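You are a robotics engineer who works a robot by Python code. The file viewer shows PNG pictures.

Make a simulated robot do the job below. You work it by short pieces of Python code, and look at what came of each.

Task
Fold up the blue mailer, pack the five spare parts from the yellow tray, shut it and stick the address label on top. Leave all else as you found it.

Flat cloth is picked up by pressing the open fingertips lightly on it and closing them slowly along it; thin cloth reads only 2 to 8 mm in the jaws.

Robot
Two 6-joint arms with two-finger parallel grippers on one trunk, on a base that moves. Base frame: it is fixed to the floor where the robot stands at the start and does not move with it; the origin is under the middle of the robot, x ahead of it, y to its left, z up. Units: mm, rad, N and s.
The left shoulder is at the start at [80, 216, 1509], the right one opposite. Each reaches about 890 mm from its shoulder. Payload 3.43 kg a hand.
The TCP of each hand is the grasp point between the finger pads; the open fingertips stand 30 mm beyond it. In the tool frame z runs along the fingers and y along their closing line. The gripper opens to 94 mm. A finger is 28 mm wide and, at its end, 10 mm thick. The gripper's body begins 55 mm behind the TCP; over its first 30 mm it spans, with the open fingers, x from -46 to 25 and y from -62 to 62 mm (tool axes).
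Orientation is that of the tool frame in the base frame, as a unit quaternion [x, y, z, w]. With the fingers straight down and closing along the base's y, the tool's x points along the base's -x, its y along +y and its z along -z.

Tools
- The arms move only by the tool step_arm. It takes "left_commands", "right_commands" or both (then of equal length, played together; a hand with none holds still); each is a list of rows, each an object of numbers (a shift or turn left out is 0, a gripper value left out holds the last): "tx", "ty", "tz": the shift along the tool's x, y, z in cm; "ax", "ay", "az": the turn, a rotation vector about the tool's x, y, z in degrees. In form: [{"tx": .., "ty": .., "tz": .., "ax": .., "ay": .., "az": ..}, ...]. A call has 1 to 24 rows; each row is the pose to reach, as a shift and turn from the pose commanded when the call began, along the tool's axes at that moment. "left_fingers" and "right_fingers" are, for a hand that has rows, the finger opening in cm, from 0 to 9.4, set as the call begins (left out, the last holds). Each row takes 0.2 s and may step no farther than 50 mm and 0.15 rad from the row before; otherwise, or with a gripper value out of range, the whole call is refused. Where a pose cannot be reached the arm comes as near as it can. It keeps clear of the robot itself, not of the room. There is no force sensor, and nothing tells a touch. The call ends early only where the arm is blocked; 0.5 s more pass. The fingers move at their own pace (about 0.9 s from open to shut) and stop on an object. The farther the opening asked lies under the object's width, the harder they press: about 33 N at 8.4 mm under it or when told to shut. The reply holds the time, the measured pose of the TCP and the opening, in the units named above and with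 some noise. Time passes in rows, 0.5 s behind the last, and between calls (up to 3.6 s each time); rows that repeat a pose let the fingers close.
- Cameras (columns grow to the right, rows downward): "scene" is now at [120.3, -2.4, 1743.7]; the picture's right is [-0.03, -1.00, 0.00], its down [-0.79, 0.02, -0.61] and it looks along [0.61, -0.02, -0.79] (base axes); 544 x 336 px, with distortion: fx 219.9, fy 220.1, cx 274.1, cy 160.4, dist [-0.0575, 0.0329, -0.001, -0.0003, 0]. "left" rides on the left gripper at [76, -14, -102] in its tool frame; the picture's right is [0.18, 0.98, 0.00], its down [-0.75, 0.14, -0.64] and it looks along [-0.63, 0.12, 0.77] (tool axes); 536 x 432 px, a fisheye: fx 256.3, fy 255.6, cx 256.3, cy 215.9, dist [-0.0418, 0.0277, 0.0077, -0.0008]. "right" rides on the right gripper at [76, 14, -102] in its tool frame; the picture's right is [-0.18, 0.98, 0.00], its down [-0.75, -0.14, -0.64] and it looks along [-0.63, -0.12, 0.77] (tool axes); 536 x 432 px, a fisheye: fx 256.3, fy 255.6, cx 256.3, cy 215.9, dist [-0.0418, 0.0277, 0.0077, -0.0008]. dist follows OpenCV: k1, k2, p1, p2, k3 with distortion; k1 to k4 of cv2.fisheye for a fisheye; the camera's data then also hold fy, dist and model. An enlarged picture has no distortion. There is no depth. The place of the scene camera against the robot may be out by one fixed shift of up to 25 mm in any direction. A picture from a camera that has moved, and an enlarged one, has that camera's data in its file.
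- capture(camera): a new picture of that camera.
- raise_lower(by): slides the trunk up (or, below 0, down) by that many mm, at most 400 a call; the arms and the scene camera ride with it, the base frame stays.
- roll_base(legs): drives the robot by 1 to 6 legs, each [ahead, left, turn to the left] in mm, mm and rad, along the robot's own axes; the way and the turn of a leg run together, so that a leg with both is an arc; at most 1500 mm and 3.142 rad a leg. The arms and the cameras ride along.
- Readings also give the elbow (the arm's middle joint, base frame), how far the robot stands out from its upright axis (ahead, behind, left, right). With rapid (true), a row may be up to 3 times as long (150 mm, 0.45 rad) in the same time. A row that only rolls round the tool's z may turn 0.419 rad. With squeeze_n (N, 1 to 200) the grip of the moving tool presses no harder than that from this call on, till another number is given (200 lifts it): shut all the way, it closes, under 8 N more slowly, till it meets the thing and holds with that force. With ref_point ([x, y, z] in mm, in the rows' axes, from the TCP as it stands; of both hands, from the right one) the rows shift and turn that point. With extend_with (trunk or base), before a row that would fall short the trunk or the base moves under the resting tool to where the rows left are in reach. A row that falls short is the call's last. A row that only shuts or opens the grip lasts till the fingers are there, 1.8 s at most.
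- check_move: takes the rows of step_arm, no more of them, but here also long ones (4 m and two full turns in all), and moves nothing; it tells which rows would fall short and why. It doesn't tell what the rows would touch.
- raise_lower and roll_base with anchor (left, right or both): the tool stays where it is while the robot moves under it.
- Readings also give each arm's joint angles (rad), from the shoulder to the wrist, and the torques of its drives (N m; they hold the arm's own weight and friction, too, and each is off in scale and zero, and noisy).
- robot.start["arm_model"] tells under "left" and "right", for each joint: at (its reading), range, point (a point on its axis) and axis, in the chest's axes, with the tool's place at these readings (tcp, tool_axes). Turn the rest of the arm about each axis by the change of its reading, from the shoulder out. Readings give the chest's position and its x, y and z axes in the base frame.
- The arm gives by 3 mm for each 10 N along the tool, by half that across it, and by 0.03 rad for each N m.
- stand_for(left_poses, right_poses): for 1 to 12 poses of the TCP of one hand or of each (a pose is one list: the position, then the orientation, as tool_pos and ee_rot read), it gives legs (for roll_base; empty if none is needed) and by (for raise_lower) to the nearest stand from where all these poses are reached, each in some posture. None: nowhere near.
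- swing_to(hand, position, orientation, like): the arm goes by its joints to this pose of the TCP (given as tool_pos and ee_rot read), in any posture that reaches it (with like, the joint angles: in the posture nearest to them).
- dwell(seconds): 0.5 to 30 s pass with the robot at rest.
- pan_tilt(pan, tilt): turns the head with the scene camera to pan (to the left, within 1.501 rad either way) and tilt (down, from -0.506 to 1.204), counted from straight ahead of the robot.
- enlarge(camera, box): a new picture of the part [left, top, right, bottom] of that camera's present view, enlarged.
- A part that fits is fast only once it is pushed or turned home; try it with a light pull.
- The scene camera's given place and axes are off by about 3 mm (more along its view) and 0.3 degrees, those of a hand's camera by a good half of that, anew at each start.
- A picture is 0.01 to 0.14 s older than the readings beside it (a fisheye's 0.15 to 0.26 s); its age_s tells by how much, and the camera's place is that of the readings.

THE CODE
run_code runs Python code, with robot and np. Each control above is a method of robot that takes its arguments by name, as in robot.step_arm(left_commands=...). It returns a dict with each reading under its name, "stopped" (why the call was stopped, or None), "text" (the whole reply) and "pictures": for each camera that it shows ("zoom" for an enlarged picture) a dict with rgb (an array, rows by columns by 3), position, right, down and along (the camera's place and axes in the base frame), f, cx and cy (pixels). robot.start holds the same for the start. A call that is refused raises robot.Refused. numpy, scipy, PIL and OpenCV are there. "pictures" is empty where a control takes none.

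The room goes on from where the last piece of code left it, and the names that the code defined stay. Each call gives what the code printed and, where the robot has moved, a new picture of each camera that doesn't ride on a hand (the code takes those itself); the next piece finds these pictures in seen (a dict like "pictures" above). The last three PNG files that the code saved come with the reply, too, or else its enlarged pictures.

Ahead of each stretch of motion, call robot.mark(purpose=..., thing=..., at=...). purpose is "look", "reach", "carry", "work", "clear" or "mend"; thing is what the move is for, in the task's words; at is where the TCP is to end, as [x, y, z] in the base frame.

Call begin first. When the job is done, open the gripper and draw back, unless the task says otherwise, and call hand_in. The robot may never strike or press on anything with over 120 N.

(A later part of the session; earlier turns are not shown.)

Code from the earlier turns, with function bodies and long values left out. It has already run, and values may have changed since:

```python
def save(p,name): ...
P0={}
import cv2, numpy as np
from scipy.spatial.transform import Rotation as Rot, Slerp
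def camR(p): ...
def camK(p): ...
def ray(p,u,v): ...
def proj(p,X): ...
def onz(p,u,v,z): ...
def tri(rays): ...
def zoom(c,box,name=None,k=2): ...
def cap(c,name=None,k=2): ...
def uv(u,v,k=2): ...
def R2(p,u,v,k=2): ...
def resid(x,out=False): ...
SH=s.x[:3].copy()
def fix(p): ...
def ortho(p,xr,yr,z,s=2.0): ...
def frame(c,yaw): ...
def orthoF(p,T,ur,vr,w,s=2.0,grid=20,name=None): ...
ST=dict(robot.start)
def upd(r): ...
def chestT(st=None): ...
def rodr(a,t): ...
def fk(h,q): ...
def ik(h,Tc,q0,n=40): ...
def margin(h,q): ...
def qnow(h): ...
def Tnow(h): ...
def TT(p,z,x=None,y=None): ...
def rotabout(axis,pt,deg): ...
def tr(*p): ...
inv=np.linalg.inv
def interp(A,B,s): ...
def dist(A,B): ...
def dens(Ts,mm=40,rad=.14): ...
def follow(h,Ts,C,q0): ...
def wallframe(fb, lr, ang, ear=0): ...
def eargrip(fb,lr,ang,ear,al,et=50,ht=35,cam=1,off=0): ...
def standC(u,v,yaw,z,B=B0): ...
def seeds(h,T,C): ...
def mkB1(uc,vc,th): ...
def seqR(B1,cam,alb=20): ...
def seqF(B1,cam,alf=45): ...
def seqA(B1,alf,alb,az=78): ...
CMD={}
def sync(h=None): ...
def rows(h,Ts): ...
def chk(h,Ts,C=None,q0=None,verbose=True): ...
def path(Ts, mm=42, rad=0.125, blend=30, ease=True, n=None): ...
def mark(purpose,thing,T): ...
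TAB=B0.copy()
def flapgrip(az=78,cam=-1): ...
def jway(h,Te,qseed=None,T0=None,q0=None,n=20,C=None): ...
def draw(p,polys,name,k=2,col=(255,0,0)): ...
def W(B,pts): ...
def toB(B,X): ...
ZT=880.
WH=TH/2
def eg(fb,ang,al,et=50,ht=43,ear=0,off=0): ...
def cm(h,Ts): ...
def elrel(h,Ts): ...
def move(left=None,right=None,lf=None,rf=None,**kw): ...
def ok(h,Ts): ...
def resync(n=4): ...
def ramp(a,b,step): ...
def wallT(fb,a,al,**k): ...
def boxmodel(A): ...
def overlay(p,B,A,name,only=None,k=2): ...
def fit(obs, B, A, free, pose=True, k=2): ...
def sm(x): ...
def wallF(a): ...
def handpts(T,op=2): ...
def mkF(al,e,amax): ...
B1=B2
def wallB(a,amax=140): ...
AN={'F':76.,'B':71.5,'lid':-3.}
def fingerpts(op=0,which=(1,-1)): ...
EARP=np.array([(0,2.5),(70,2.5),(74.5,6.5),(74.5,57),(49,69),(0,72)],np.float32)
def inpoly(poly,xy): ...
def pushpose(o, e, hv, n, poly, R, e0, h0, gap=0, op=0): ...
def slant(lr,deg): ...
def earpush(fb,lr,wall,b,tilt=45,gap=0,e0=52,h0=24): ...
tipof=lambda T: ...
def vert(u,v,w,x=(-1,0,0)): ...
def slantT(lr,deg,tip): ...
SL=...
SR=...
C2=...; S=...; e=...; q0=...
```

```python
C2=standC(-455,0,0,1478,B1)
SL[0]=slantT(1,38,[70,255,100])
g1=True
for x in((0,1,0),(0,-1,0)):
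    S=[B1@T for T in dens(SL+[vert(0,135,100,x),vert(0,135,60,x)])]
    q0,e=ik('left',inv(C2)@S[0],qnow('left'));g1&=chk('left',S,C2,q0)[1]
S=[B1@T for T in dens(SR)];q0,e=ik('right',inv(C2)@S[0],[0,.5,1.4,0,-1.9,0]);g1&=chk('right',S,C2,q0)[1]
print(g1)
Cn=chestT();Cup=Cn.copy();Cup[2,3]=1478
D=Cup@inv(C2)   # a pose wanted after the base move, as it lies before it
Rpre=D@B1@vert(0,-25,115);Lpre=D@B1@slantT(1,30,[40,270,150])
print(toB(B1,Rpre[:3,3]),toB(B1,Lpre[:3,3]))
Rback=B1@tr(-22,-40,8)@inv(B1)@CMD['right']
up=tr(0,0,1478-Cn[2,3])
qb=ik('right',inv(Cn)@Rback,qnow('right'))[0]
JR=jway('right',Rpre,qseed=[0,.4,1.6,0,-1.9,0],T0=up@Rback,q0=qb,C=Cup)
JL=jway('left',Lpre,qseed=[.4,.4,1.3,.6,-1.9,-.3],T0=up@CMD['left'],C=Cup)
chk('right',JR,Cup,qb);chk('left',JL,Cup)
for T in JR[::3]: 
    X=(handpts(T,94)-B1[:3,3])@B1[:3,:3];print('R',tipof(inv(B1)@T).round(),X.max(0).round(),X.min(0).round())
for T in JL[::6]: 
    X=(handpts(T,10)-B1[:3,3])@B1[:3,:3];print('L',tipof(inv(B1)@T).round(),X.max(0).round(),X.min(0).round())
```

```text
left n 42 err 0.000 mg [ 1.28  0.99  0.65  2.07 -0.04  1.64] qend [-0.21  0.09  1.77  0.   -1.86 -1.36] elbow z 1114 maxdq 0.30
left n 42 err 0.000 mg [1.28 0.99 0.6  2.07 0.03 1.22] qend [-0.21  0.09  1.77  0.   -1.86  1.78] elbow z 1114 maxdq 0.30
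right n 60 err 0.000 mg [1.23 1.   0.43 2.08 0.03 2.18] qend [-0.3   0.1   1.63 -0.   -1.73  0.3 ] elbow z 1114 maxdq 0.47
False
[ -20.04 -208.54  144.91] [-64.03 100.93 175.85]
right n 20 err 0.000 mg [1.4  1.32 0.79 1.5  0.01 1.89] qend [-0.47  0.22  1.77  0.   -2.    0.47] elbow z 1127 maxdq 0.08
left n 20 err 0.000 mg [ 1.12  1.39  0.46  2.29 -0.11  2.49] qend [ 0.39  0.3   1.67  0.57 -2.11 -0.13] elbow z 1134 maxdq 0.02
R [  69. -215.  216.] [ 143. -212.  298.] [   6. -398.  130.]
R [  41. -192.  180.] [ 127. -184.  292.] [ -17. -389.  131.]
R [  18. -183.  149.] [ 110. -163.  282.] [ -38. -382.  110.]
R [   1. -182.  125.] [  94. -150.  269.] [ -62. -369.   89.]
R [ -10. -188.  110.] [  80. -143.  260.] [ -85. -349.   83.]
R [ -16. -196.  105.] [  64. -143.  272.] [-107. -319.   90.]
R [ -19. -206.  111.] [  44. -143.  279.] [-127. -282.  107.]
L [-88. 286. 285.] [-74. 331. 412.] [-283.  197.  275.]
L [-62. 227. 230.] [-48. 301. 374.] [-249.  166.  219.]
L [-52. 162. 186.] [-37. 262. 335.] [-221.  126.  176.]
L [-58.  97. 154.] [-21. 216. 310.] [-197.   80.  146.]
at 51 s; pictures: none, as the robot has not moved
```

```python
Rpre=D@B1@vert(0,-25,92)
mark('clear','blue mailer',Rback)
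move(right=path([CMD['right'],CMD['right']@tr(0,0,-28),Rback],mm=25,blend=14))
mark('reach','floor of the blue mailer',B1@vert(0,-25,0))
r=upd(robot.raise_lower(by=float(1478-chestT()[2,3])));sync()
P=path(jway('right',Rpre,qseed=[0,.4,1.6,0,-1.9,0]),mm=45,rad=.14,blend=2)
print('low',min(tipof(T)[2]-ZT for T in P))
if ok('right',P):
    move(right=P,rf=90)
    Dl=inv(chestT())@C2;th=np.arctan2(Dl[1,0],Dl[0,0])
    leg=rodr([0,0,1],-th/2)[:2,:2]@Dl[:2,3]*(th/2)/np.sin(th/2);print(leg,th)
    r=upd(robot.roll_base(legs=[[float(leg[0]),float(leg[1]),float(th)]]));print(r['text']);sync()
    print(toB(B1,CMD['right'][:3,3]),toB(B1,CMD['left'][:3,3]))
    PR=cap('right','a.png');PL=cap('left','b.png')
```

```text
right t 52.1 pos [ 799.1 -746.5  940.6] dev [-1.71 -1.14  0.16] rot 0.004 grip 43.8
low 86.8995246646765
right n 15 err 0.000 mg [1.4  1.32 0.84 1.56 0.08 1.96] qend [-0.47  0.21  1.72 -0.   -1.93  0.47] elbow z 1126 maxdq 0.11
CM right 15 every row is in reach
right t 58.1 pos [ 717.4 -696.2 1002.9] dev [ 0.45 -0.6   0.99] rot 0.009 grip 90.0
[ 51.01 302.9 ] -0.26954072698734455
clock: 60.5
left_tool_pos: [889.3, -33.7, 1187.5]
left_ee_rot: [0.074, 0.918, -0.033, 0.388]
left_grip_width: 94.3
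left_joint angles: [0.752, 0.236, 0.0, 2.11, 0.517, -1.688, -0.508]
left_joint torques: [0.11, 11.61, 0.38, 6.15, 0.34, 0.74, -0.24]
left_elbow: [533.2, -149.1, 1136.3]
right_tool_pos: [765.1, -515.9, 1004.9]
right_ee_rot: [0.082, 0.997, 0.003, 0.002]
right_grip_width: 90.0
right_joint angles: [-0.469, 0.202, 0.0, 1.735, 0.003, -1.932, 0.473]
right_joint torques: [-0.6, 13.29, -0.01, 7.16, 0.33, -0.03, -0.13]
right_elbow: [468.0, -608.4, 1133.4]
trunk travel left (down, up): [-809.0, 31.0]
robot x, y, heading: [324.4, -414.4, -0.16]
stands out: [530.0, 376.0, 530.0, 335.0]
chest position: [320.3, -418.1, 1477.9]
chest axes: [[0.9869, -0.1614, 0.0005], [0.1614, 0.9869, 0.0019], [-0.0008, -0.0018, 1.0]]
head pan, tilt: [-0.026, 0.915]
[ -2.1  -23.37 124.9 ] [ 41.13 472.68 307.5 ]
at 61 s; pictures: scene, a.png, b.png
```

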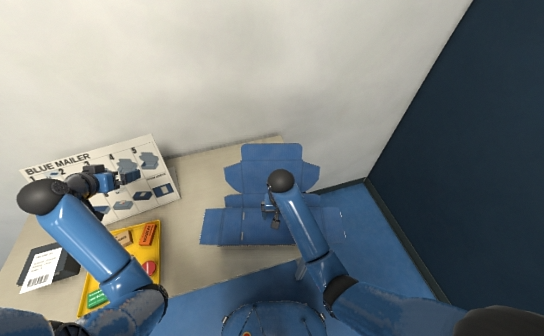

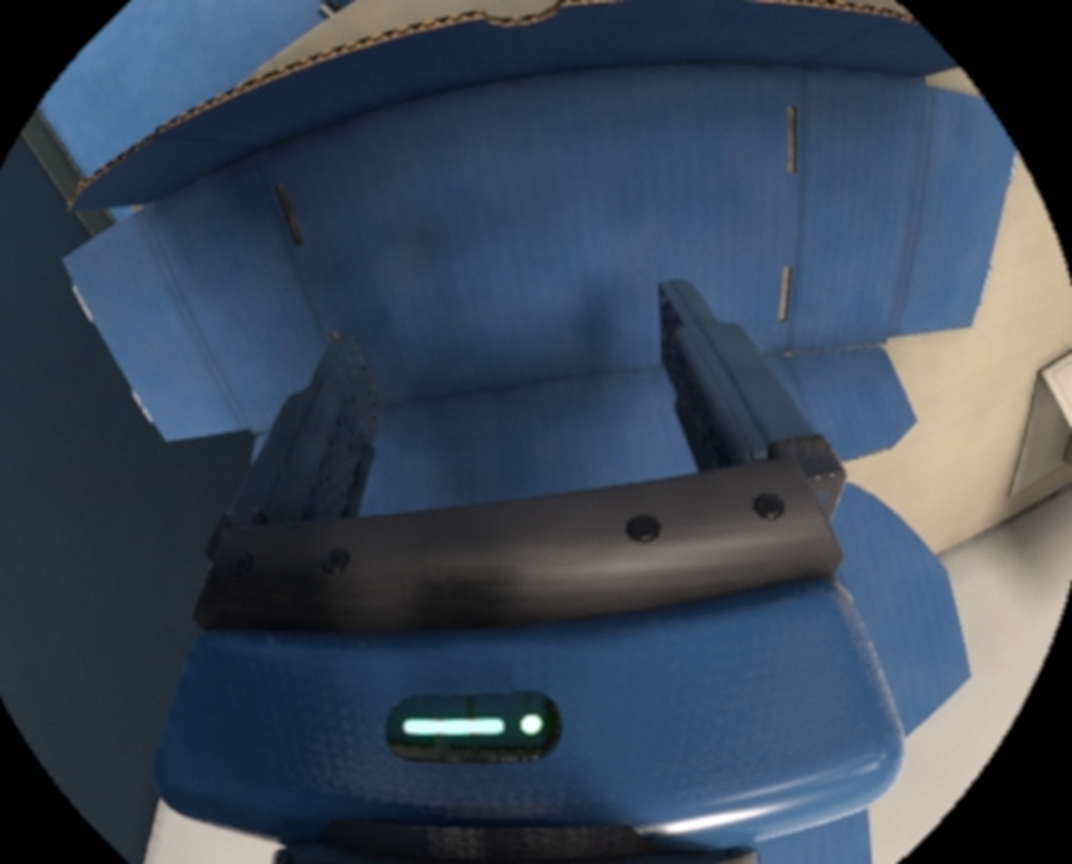

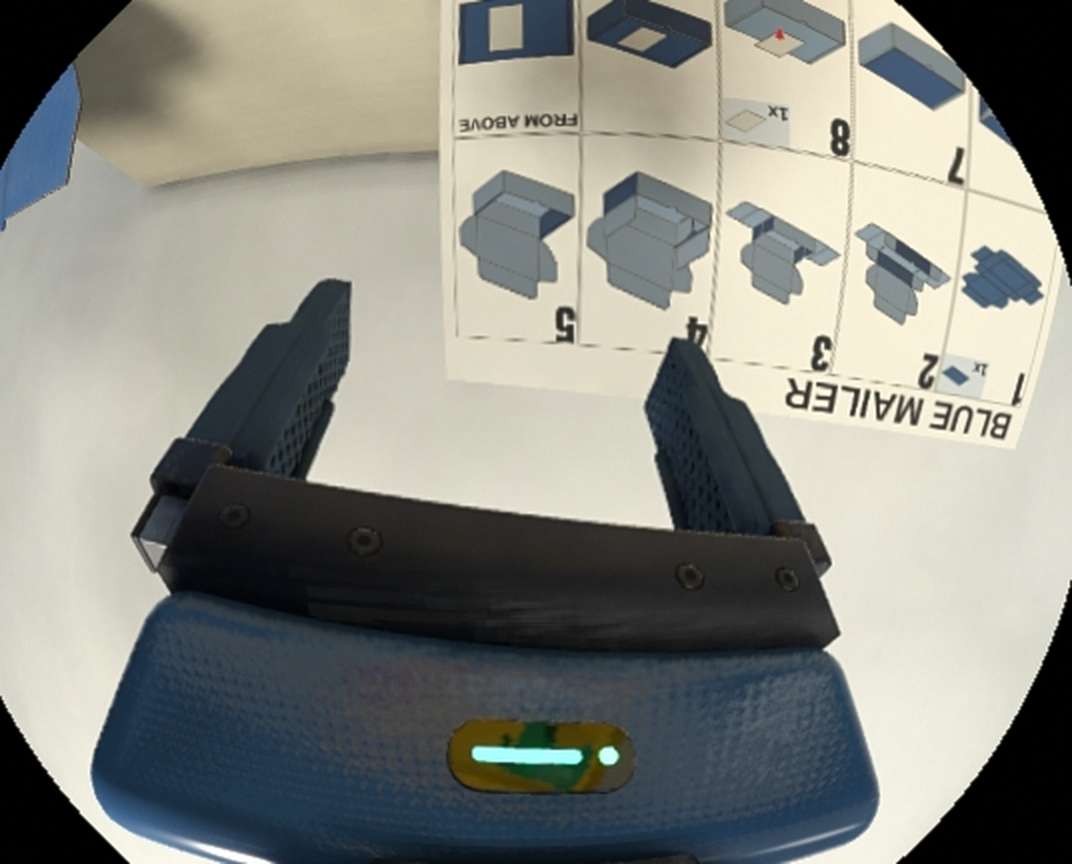

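```python
def fix(p):
    C=chestT()[:3,:3];q=dict(p);q['position']=p['position']+C@SH
    for k in('right','down','along'):q[k]=Rot.from_rotvec(C@SR).apply(p[k])
    return q
def camT(p):
    T=np.eye(4);T[:3,:3]=Rot.from_matrix(camR(p)).as_matrix();T[:3,3]=p['position'];return T
MOUNT={}
for h in('left','right'):
    T=np.eye(4);T[:3,:3]=Rot.from_quat(robot.start[h+'_ee_rot']).as_matrix();T[:3,3]=robot.start[h+'_tool_pos'];MOUNT[h]=inv(T)@camT(P0[h]);print(MOUNT[h][:3,3])
for i in range(3):
    print([ (camT(cap(h))@inv(MOUNT[h]))[:3,3] for h in('left','right')])
PR=cap('right');overlay(PR,B1,AN,'a.png')
Z=fix(zoom('scene',[190,130,360,270]));overlay(Z,B1,AN,'b.png')
```

```text
[  75.   -15.7 -102.4]
[  75.93   13.95 -104.1 ]
[array([ 889.75,  -33.84, 1186.79]), array([ 765.37, -513.74, 1003.02])]
[array([ 889.75,  -33.84, 1186.79]), array([ 765.37, -513.74, 1003.02])]
[array([ 889.75,  -33.84, 1186.79]), array([ 765.37, -513.74, 1003.02])]
Traceback (most recent call last):
  File "code40", line 14, in <module>
    Z=fix(zoom('scene',[190,130,360,270]));overlay(Z,B1,AN,'b.png')
  File "code40", line 4, in fix
    for k in('right','down','along'):q[k]=Rot.from_rotvec(C@SR).apply(p[k])
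                                                          ~^~~
ValueError: matmul: Input operand 1 has a mismatch in its core dimension 0, with gufunc signature (n?,k),(k,m?)->(n?,m?) (size 4 is different from 3)
at 61 s; pictures: a.png
```

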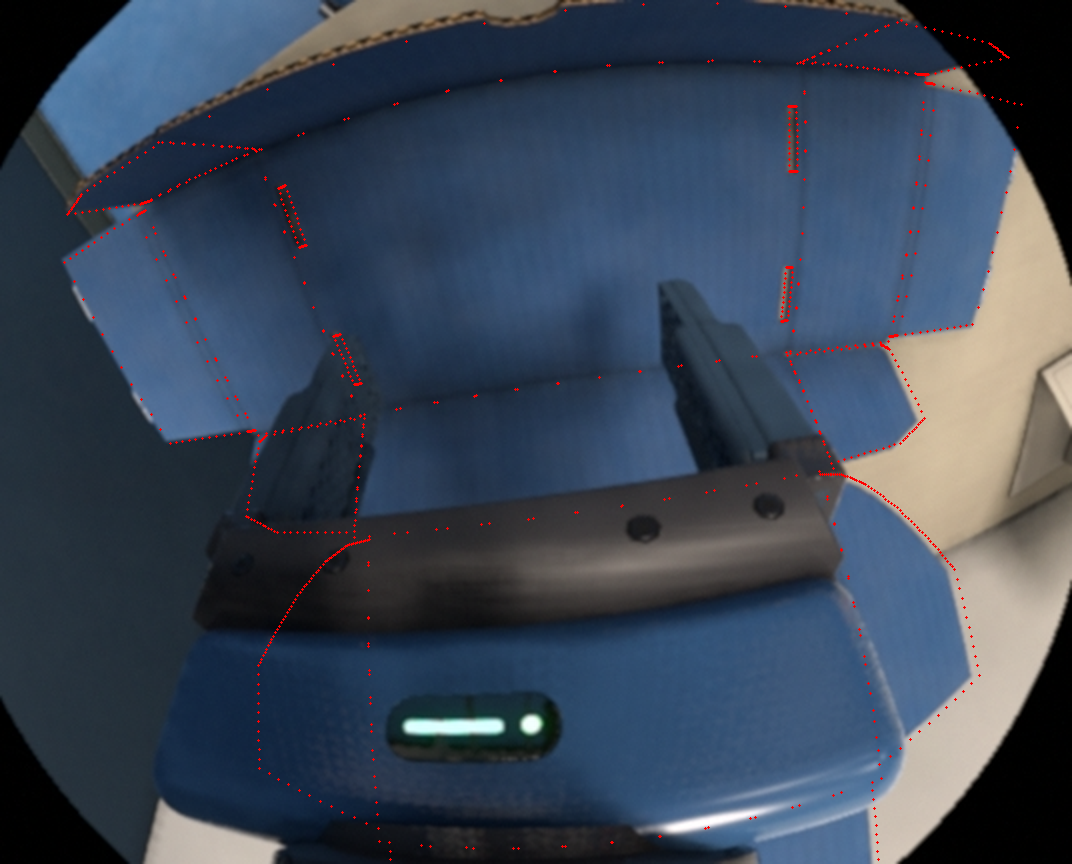

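```python
SRR=np.radians([0.07,0.06,-0.10])
def fix(p):
    C=chestT()[:3,:3];q=dict(p);q['position']=p['position']+C@SH
    for k in('right','down','along'):q[k]=Rot.from_rotvec(C@SRR).apply(p[k])
    return q
CMD['right'][:3,3]=[765.3,-514.3,1003.5]
def clr(T,pts,op=0): 
    X=(handpts(T,op)-pts[:,None,:]);return np.linalg.norm(X,axis=2).min()
Lstart=B1@slantT(1,45,[122,182,17])
JL=jway('left',B1@slantT(1,40,[95,262,85]),qseed=[.4,.45,1.2,.7,-1.9,-.3])
PLp=path(JL+[B1@slantT(1,45,[124,222,32]),Lstart],mm=45,rad=.14,blend=20)
for T in PLp[::2]:
    X=(handpts(T,10)-TAB[:3,3])@TAB[:3,:3];wr=toB(TAB,(T@[0,0,-205,1])[:3]);print(tipof(inv(B1)@T).round(),'TAB max',X.max(0).round(),'wrist',wr.round())
PRp=path([CMD['right'],B1@vert(0,-25,7)],n=len(PLp))
g1=ok('left',PLp) and ok('right',PRp);print(g1)
print('card',toB(TAB,[950,-120,880]),toB(TAB,[1075,-130,1120]))
```

```text
[ 74. 461. 266.] TAB max [154. 449. 399.] wrist [-11. 411. 438.]
[101. 413. 203.] TAB max [170. 413. 348.] wrist [ 49. 395. 392.]
[111. 356. 148.] TAB max [184. 374. 295.] wrist [ 99. 366. 342.]
[105. 294. 103.] TAB max [187. 333. 247.] wrist [135. 326. 291.]
[115. 235.  49.] TAB max [197. 286. 191.] wrist [162. 282. 220.]
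[122. 182.  17.] TAB max [191. 235. 156.] wrist [157. 233. 183.]
left n 11 err 0.000 mg [1.14 1.4  0.53 2.11 0.18 2.51] qend [ 0.25  0.56  0.71  0.76 -1.54 -0.39] elbow z 1137 maxdq 0.25
CM left 11 every row is in reach
right n 11 err 0.000 mg [1.4  1.33 0.85 2.86 0.1  2.53] qend [-0.46  0.18  1.48 -0.   -1.67  0.47] elbow z 1128 maxdq 0.03
CM right 11 every row is in reach
True
card [163.06 282.64   0.  ] [286.49 260.49 240.  ]
at 61 s; pictures: scene
```

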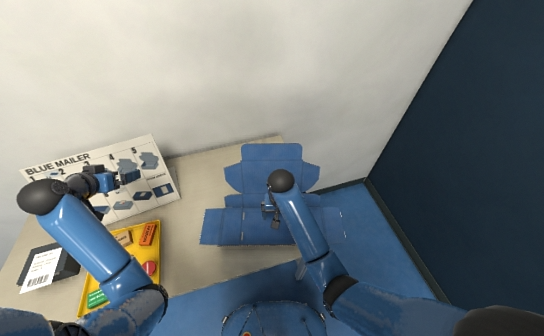

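```python
mark('reach','left back ear of the blue mailer',Lstart)
move(left=PLp,right=PRp,lf=0)
print(ST['right_joint torques'])
dz=Tnow('right')[2,3]-CMD['right'][2,3]
move(right=[B1@vert(0,-25,2),B1@vert(0,-25,-0.7-dz)])
print(ST['right_joint torques'])
Z=fix(zoom('scene',[170,130,340,270]));overlay(Z,B1,AN,'a.png')
PL=cap('left');overlay(PL,B1,AN,'b.png')
```

```text
left t 63.2 pos [ 926.6 -311.8  918. ] dev [ 1.84  1.   -0.21] rot 0.002 grip 0.0
right t 63.2 pos [ 765.3 -516.7  917.4] dev [-1.6   1.15  0.4 ] rot 0.002 grip 90.0
[-0.66, 12.72, -0.06, 7.39, 0.23, -0.09, -0.13]
right t 63.8 pos [ 767.5 -517.7  913.2] dev [0.6  0.15 4.3 ] rot 0.002 grip 90.0
[-0.78, 9.62, -0.04, 3.18, 0.28, 0.31, -0.1]
at 64 s; pictures: scene, a.png, b.png
```

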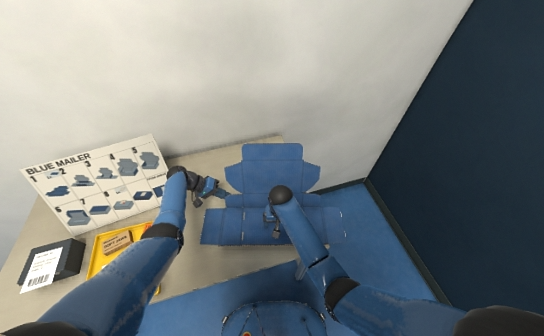

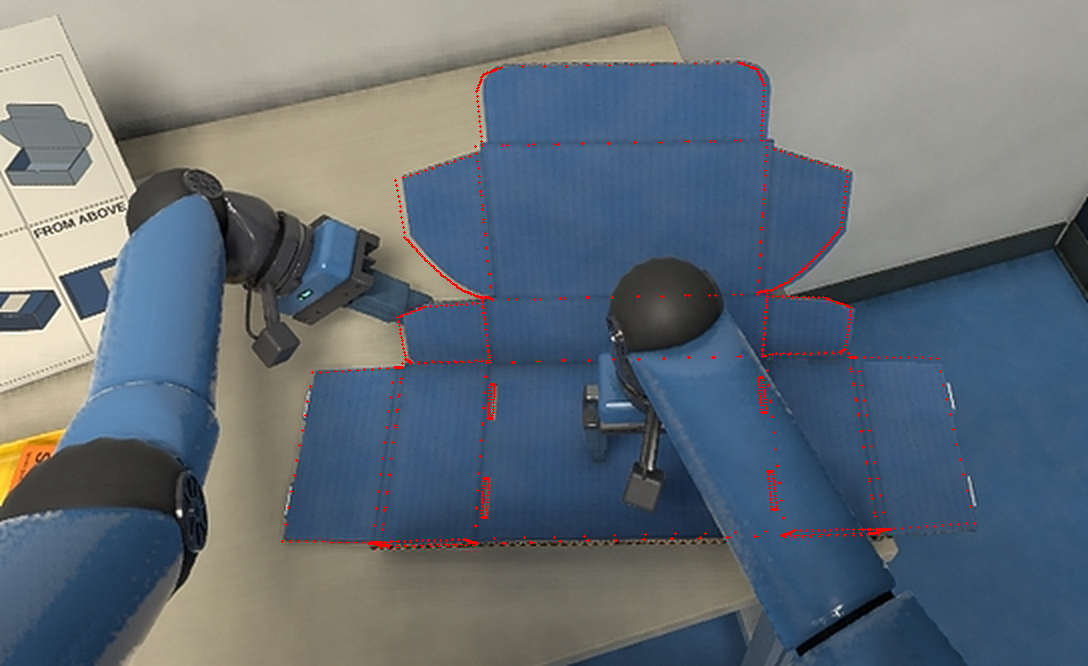

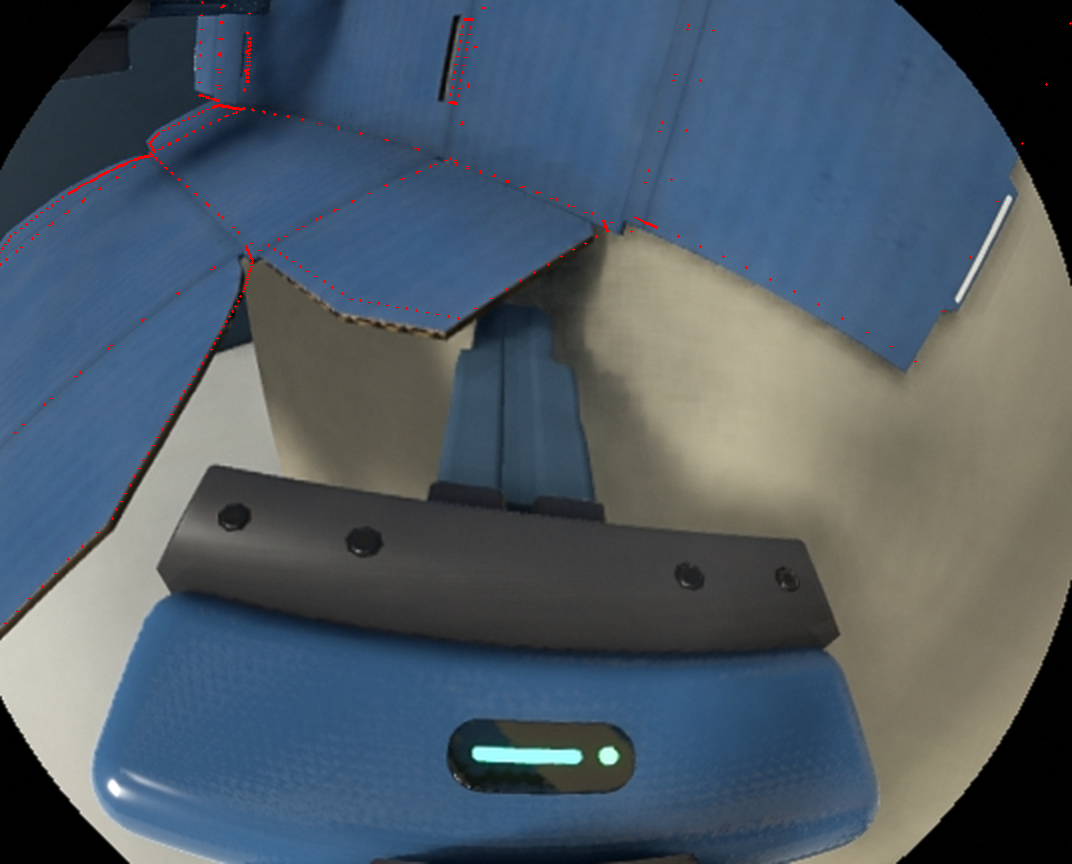

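```python
def sweep(fb,lr,wall,bs,**k):
    S=[B1@earpush(fb,lr,wall,b,**k) for b in bs];return S
S=sweep(1,1,71,np.arange(0,139,11.5))
P=path([CMD['left']]+S,mm=16,blend=6)
if ok('left',P):
    mark('work','left back ear of the blue mailer',P[-1])
    move(left=P)
    Z=fix(zoom('scene',[190,160,300,260]));overlay(Z,B1,dict(AN,eBL=138,B=66),'a.png')
    PL=cap('left');overlay(PL,B1,dict(AN,eBL=138,B=66),'b.png',only=['eBL','B','F','eFL'])
```

```text
left n 11 err 0.000 mg [1.61 1.34 0.75 2.08 0.3  2.64] qend [ 0.09  0.21  1.34  0.78 -1.62 -0.08] elbow z 1128 maxdq 0.13
CM left 11 every row is in reach
left t 66.3 pos [ 839.1 -387.9  943.3] dev [1.03 1.1  0.24] rot 0.003 grip 0.0
at 66 s; pictures: scene, a.png, b.png
```

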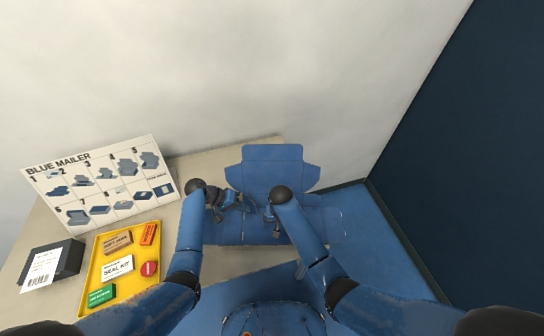

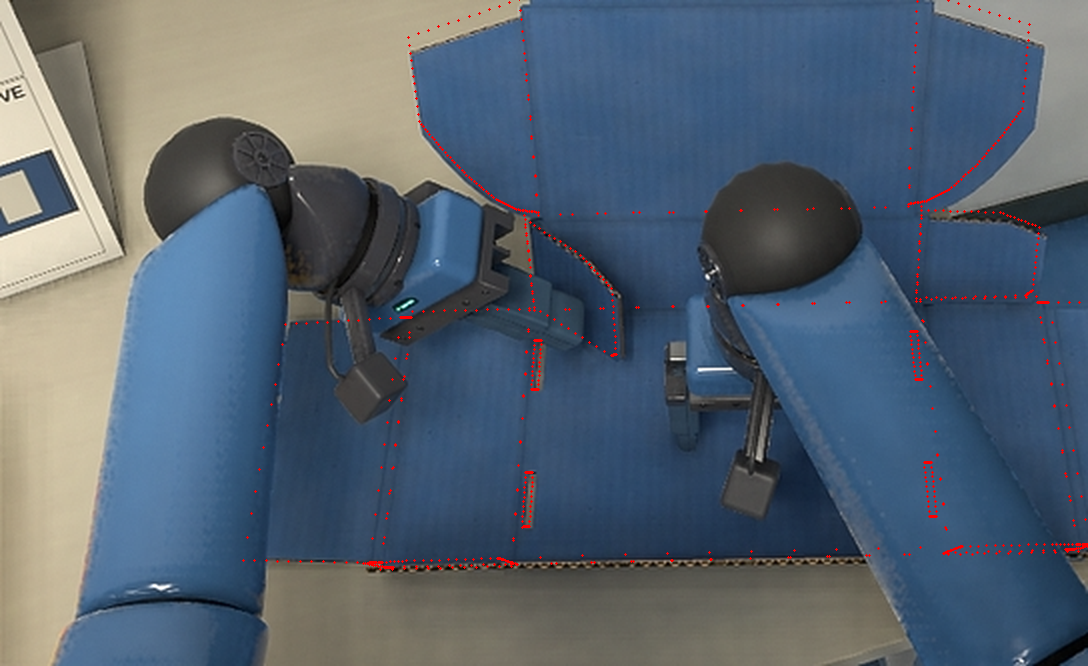

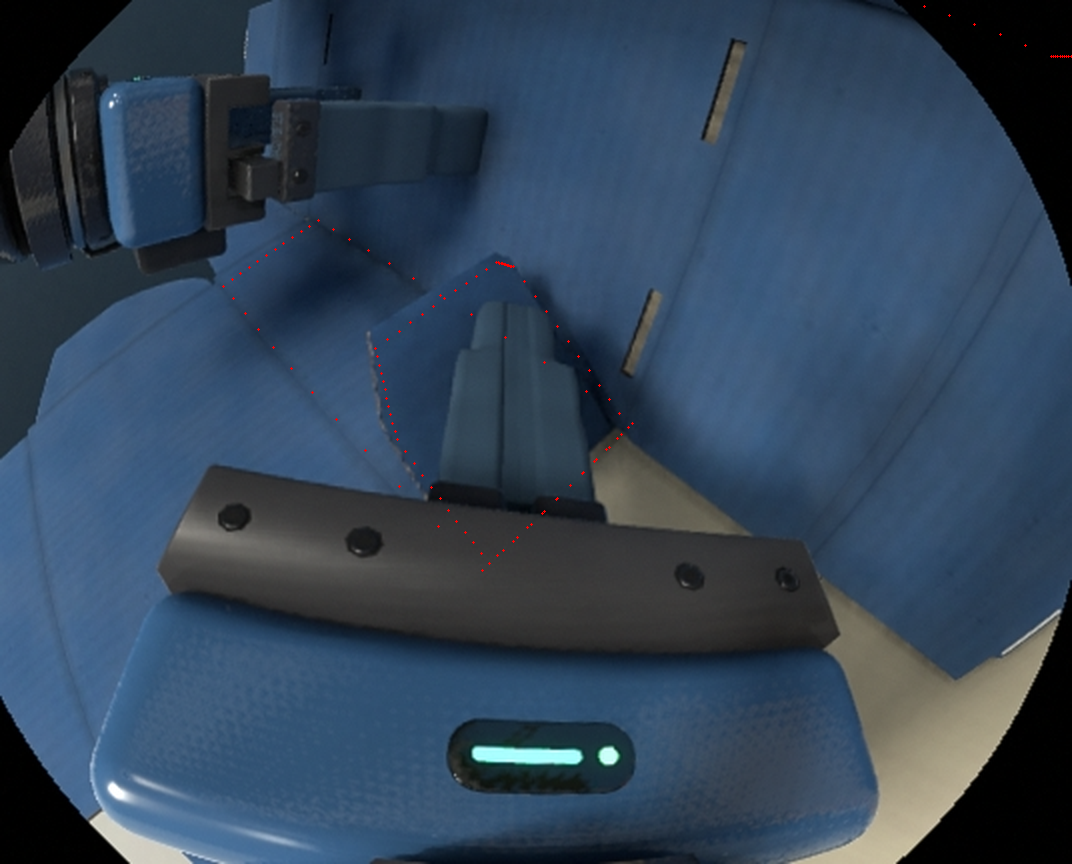

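```python
back=sweep(1,1,71,[120,95,75])
way=[B1@slantT(1,45,p) for p in([18,178,38],[-40,218,36],[-112,222,28],[-120,190,20])]
P1=path([CMD['left']]+back+way,mm=36,blend=16)
S=sweep(-1,1,77,np.arange(0,143,11.8))
P2=path([P1[-1]]+S,mm=17,blend=6)
if ok('left',P1+P2):
    mark('reach','left front ear of the blue mailer',P1[-1])
    move(left=P1)
    Zs=fix(zoom('scene',[190,160,300,260]));overlay(Zs,B1,dict(AN,eBL=72),'a.png')
    mark('work','left front ear of the blue mailer',P2[-1])
    move(left=P2)
    Z=fix(zoom('scene',[190,160,300,260]));overlay(Z,B1,dict(AN,eBL=72,eFL=140,F=72),'b.png')
    cap('left','c.png')
```

```text
left n 20 err 0.000 mg [1.34 0.99 0.87 2.08 0.07 2.6 ] qend [ 0.11 -0.06  1.65  0.78 -1.67 -0.06] elbow z 1113 maxdq 0.08
CM left 20 every row is in reach
left t 69.1 pos [ 688.8 -264.7  921.4] dev [1.43 0.42 0.19] rot 0.003 grip 0.0
left t 71.6 pos [ 746.8 -374.1  939.9] dev [3.21 1.33 0.31] rot 0.006 grip 0.0
at 72 s; pictures: scene, a.png, b.png, c.png
```

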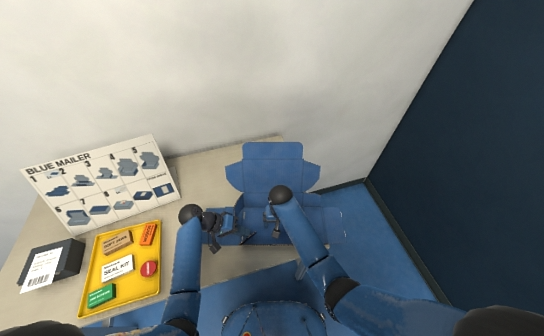

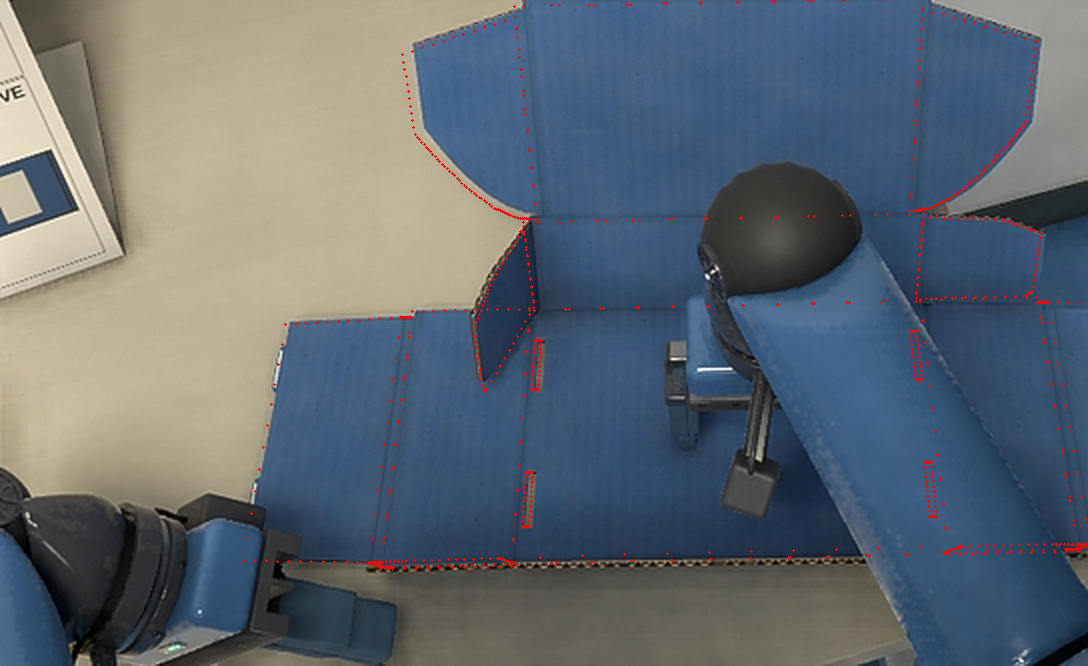

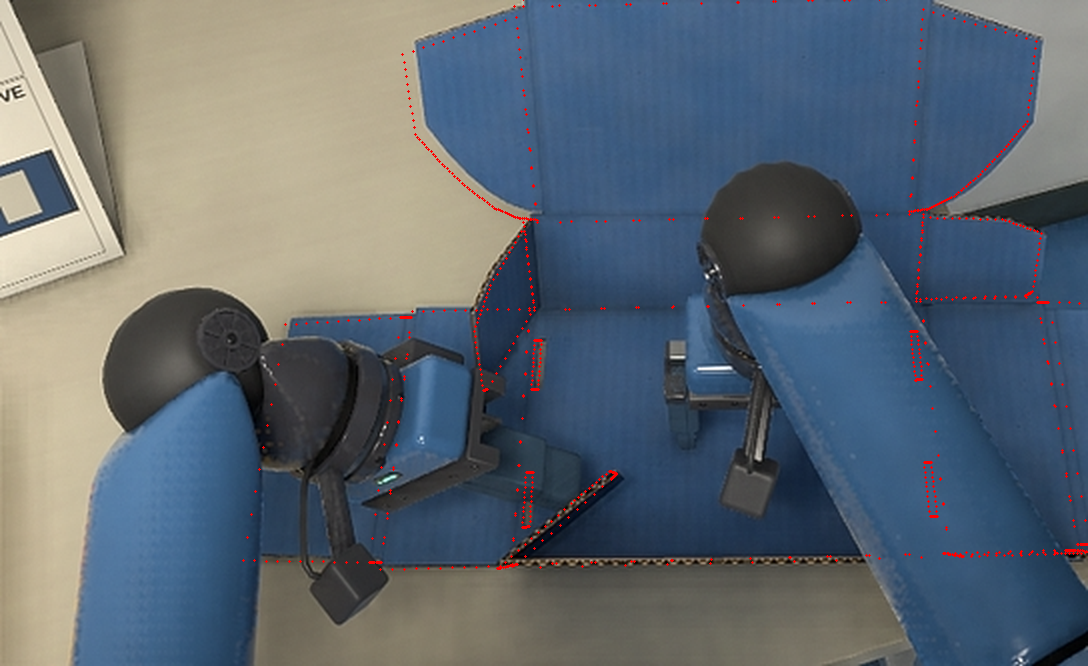

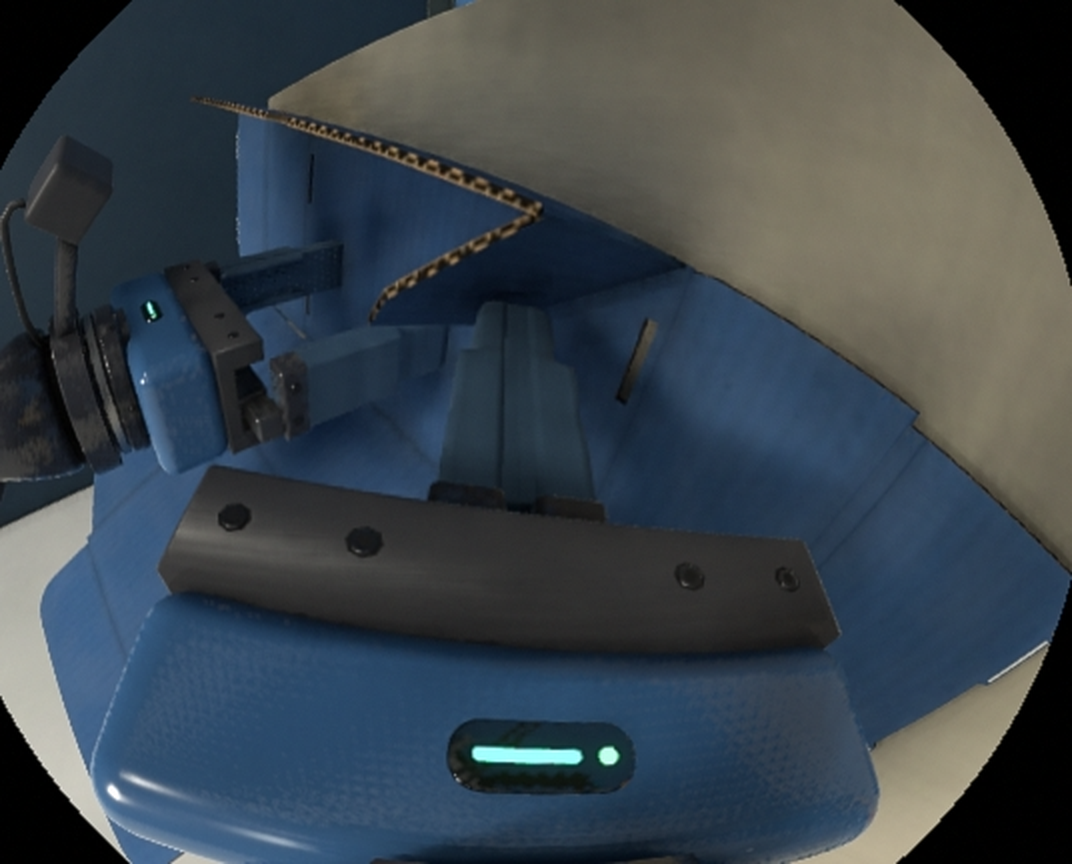

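```python
back=sweep(-1,1,76,[120,95,75])
P1=path([CMD['left']]+back+[B1@slantT(1,42,[-46,176,52]),B1@slantT(1,32,[-40,180,92])],mm=30,rad=.13,blend=14)
hov=B1@vert(0,140,100,(0,1,0))
q1=chk('left',P1)[0]
P2=path(jway('left',hov,qseed=[-.2,.1,1.77,0,-1.86,-1.36],T0=P1[-1],q0=q1),mm=40,rad=.145,blend=2)
print([tipof(inv(B1)@T).round().tolist() for T in P2])
if ok('left',P1+P2):
    mark('reach','left ears of the blue mailer',B1@vert(0,138,80,(0,1,0)))
    move(left=P1);move(left=P2,lf=70)
    AN.update(eBL=71,eFL=74)
    Z=fix(zoom('scene',[190,160,300,260]));overlay(Z,B1,AN,'a.png')
    PL=cap('left');overlay(PL,B1,AN,'b.png',only=['eBL','B','F','eFL','slotLB','slotLF'])
    PR=cap('right');overlay(PR,B1,AN,'c.png',only=['eBL','B','F','eFL','slotLB','slotLF'])
```

```text
left n 6 err 0.000 mg [1.55 1.12 0.7  2.08 0.06 2.81] qend [ 0.25 -0.01  1.87  0.59 -1.95 -0.05] elbow z 1114 maxdq 0.12
[[-38.0, 179.0, 91.0], [-36.0, 176.0, 89.0], [-33.0, 173.0, 87.0], [-30.0, 171.0, 86.0], [-27.0, 168.0, 86.0], [-23.0, 165.0, 86.0], [-20.0, 162.0, 87.0], [-16.0, 159.0, 88.0], [-13.0, 155.0, 90.0], [-9.0, 151.0, 92.0], [-5.0, 147.0, 95.0], [-2.0, 142.0, 98.0], [-0.0, 140.0, 100.0]]
left n 19 err 0.000 mg [1.55 1.12 0.7  2.08 0.03 1.64] qend [-0.21  0.12  1.86  0.   -1.98 -1.37] elbow z 1114 maxdq 0.12
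CM left 19 every row is in reach
left t 73.3 pos [ 764.5 -292.6  999.3] dev [0.73 0.78 1.86] rot 0.007 grip 0.0
left t 76.1 pos [ 794.6 -354.1 1009.6] dev [ 0.57  0.99 -0.4 ] rot 0.005 grip 69.6
at 76 s; pictures: scene, a.png, b.png, c.png
```

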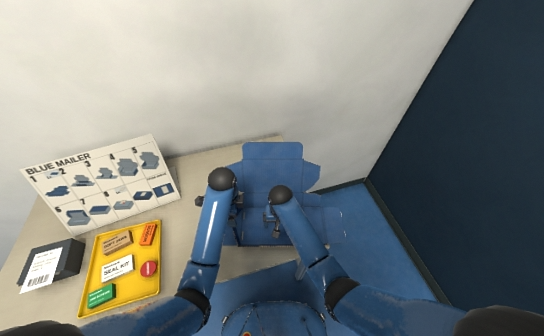

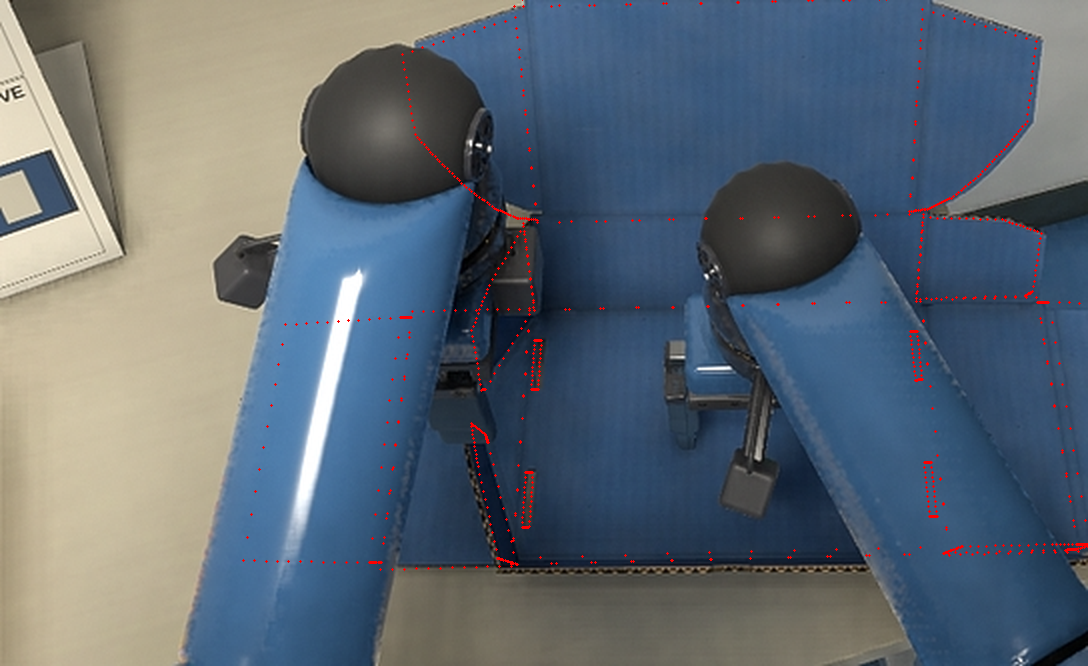

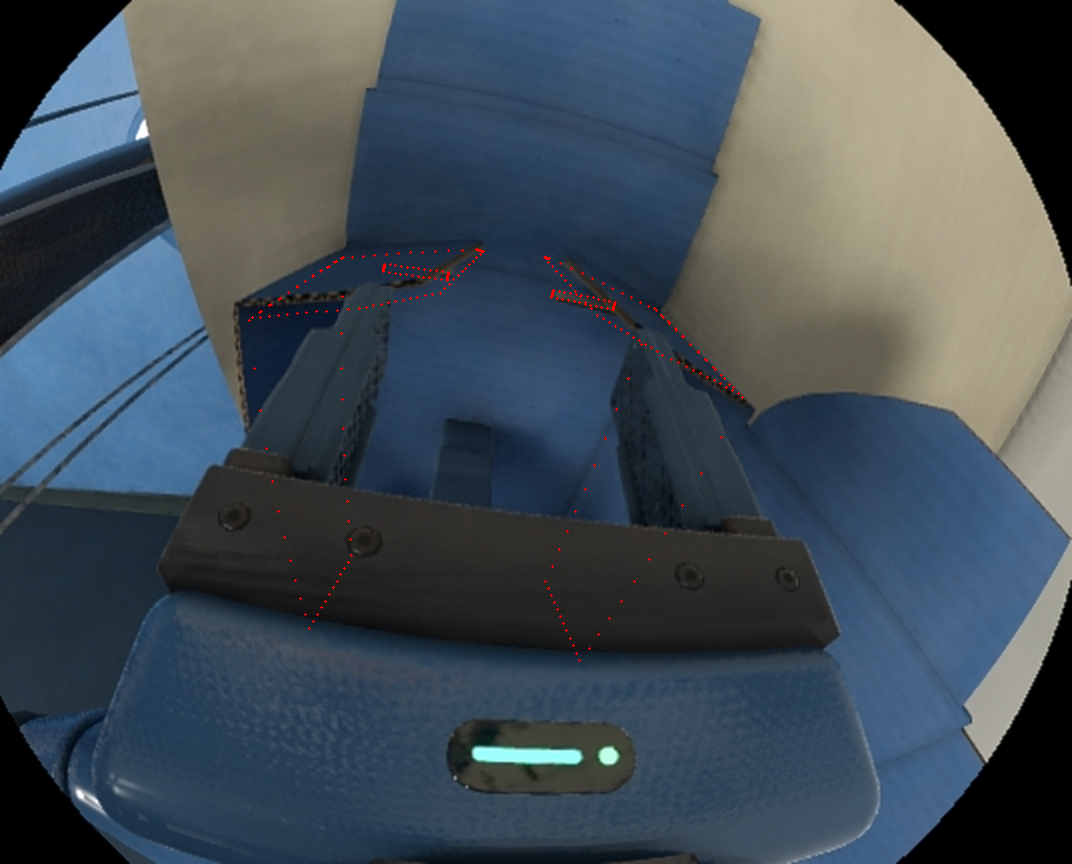

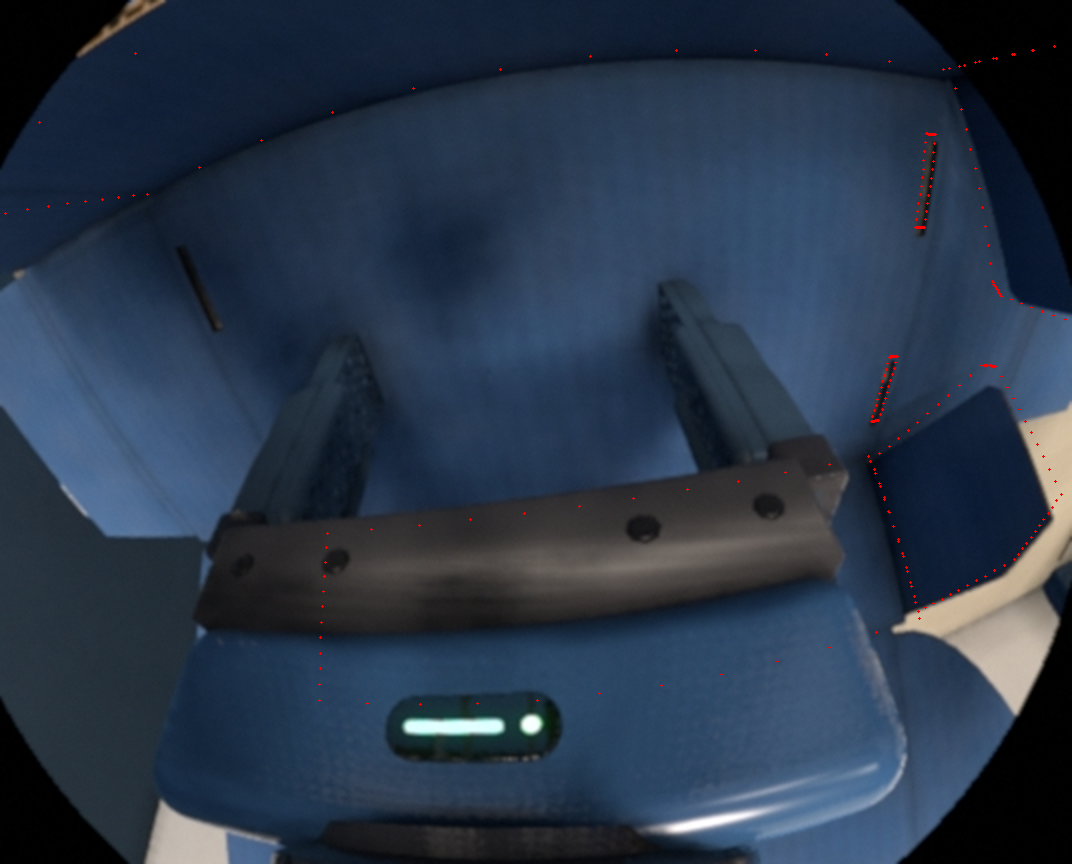

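```python
ZL1=zoom('left',[165,70,345,230],'a.png')
ZR1=zoom('right',[410,120,536,330],'b.png')
```

```text
at 76 s; pictures: a.png, b.png
```

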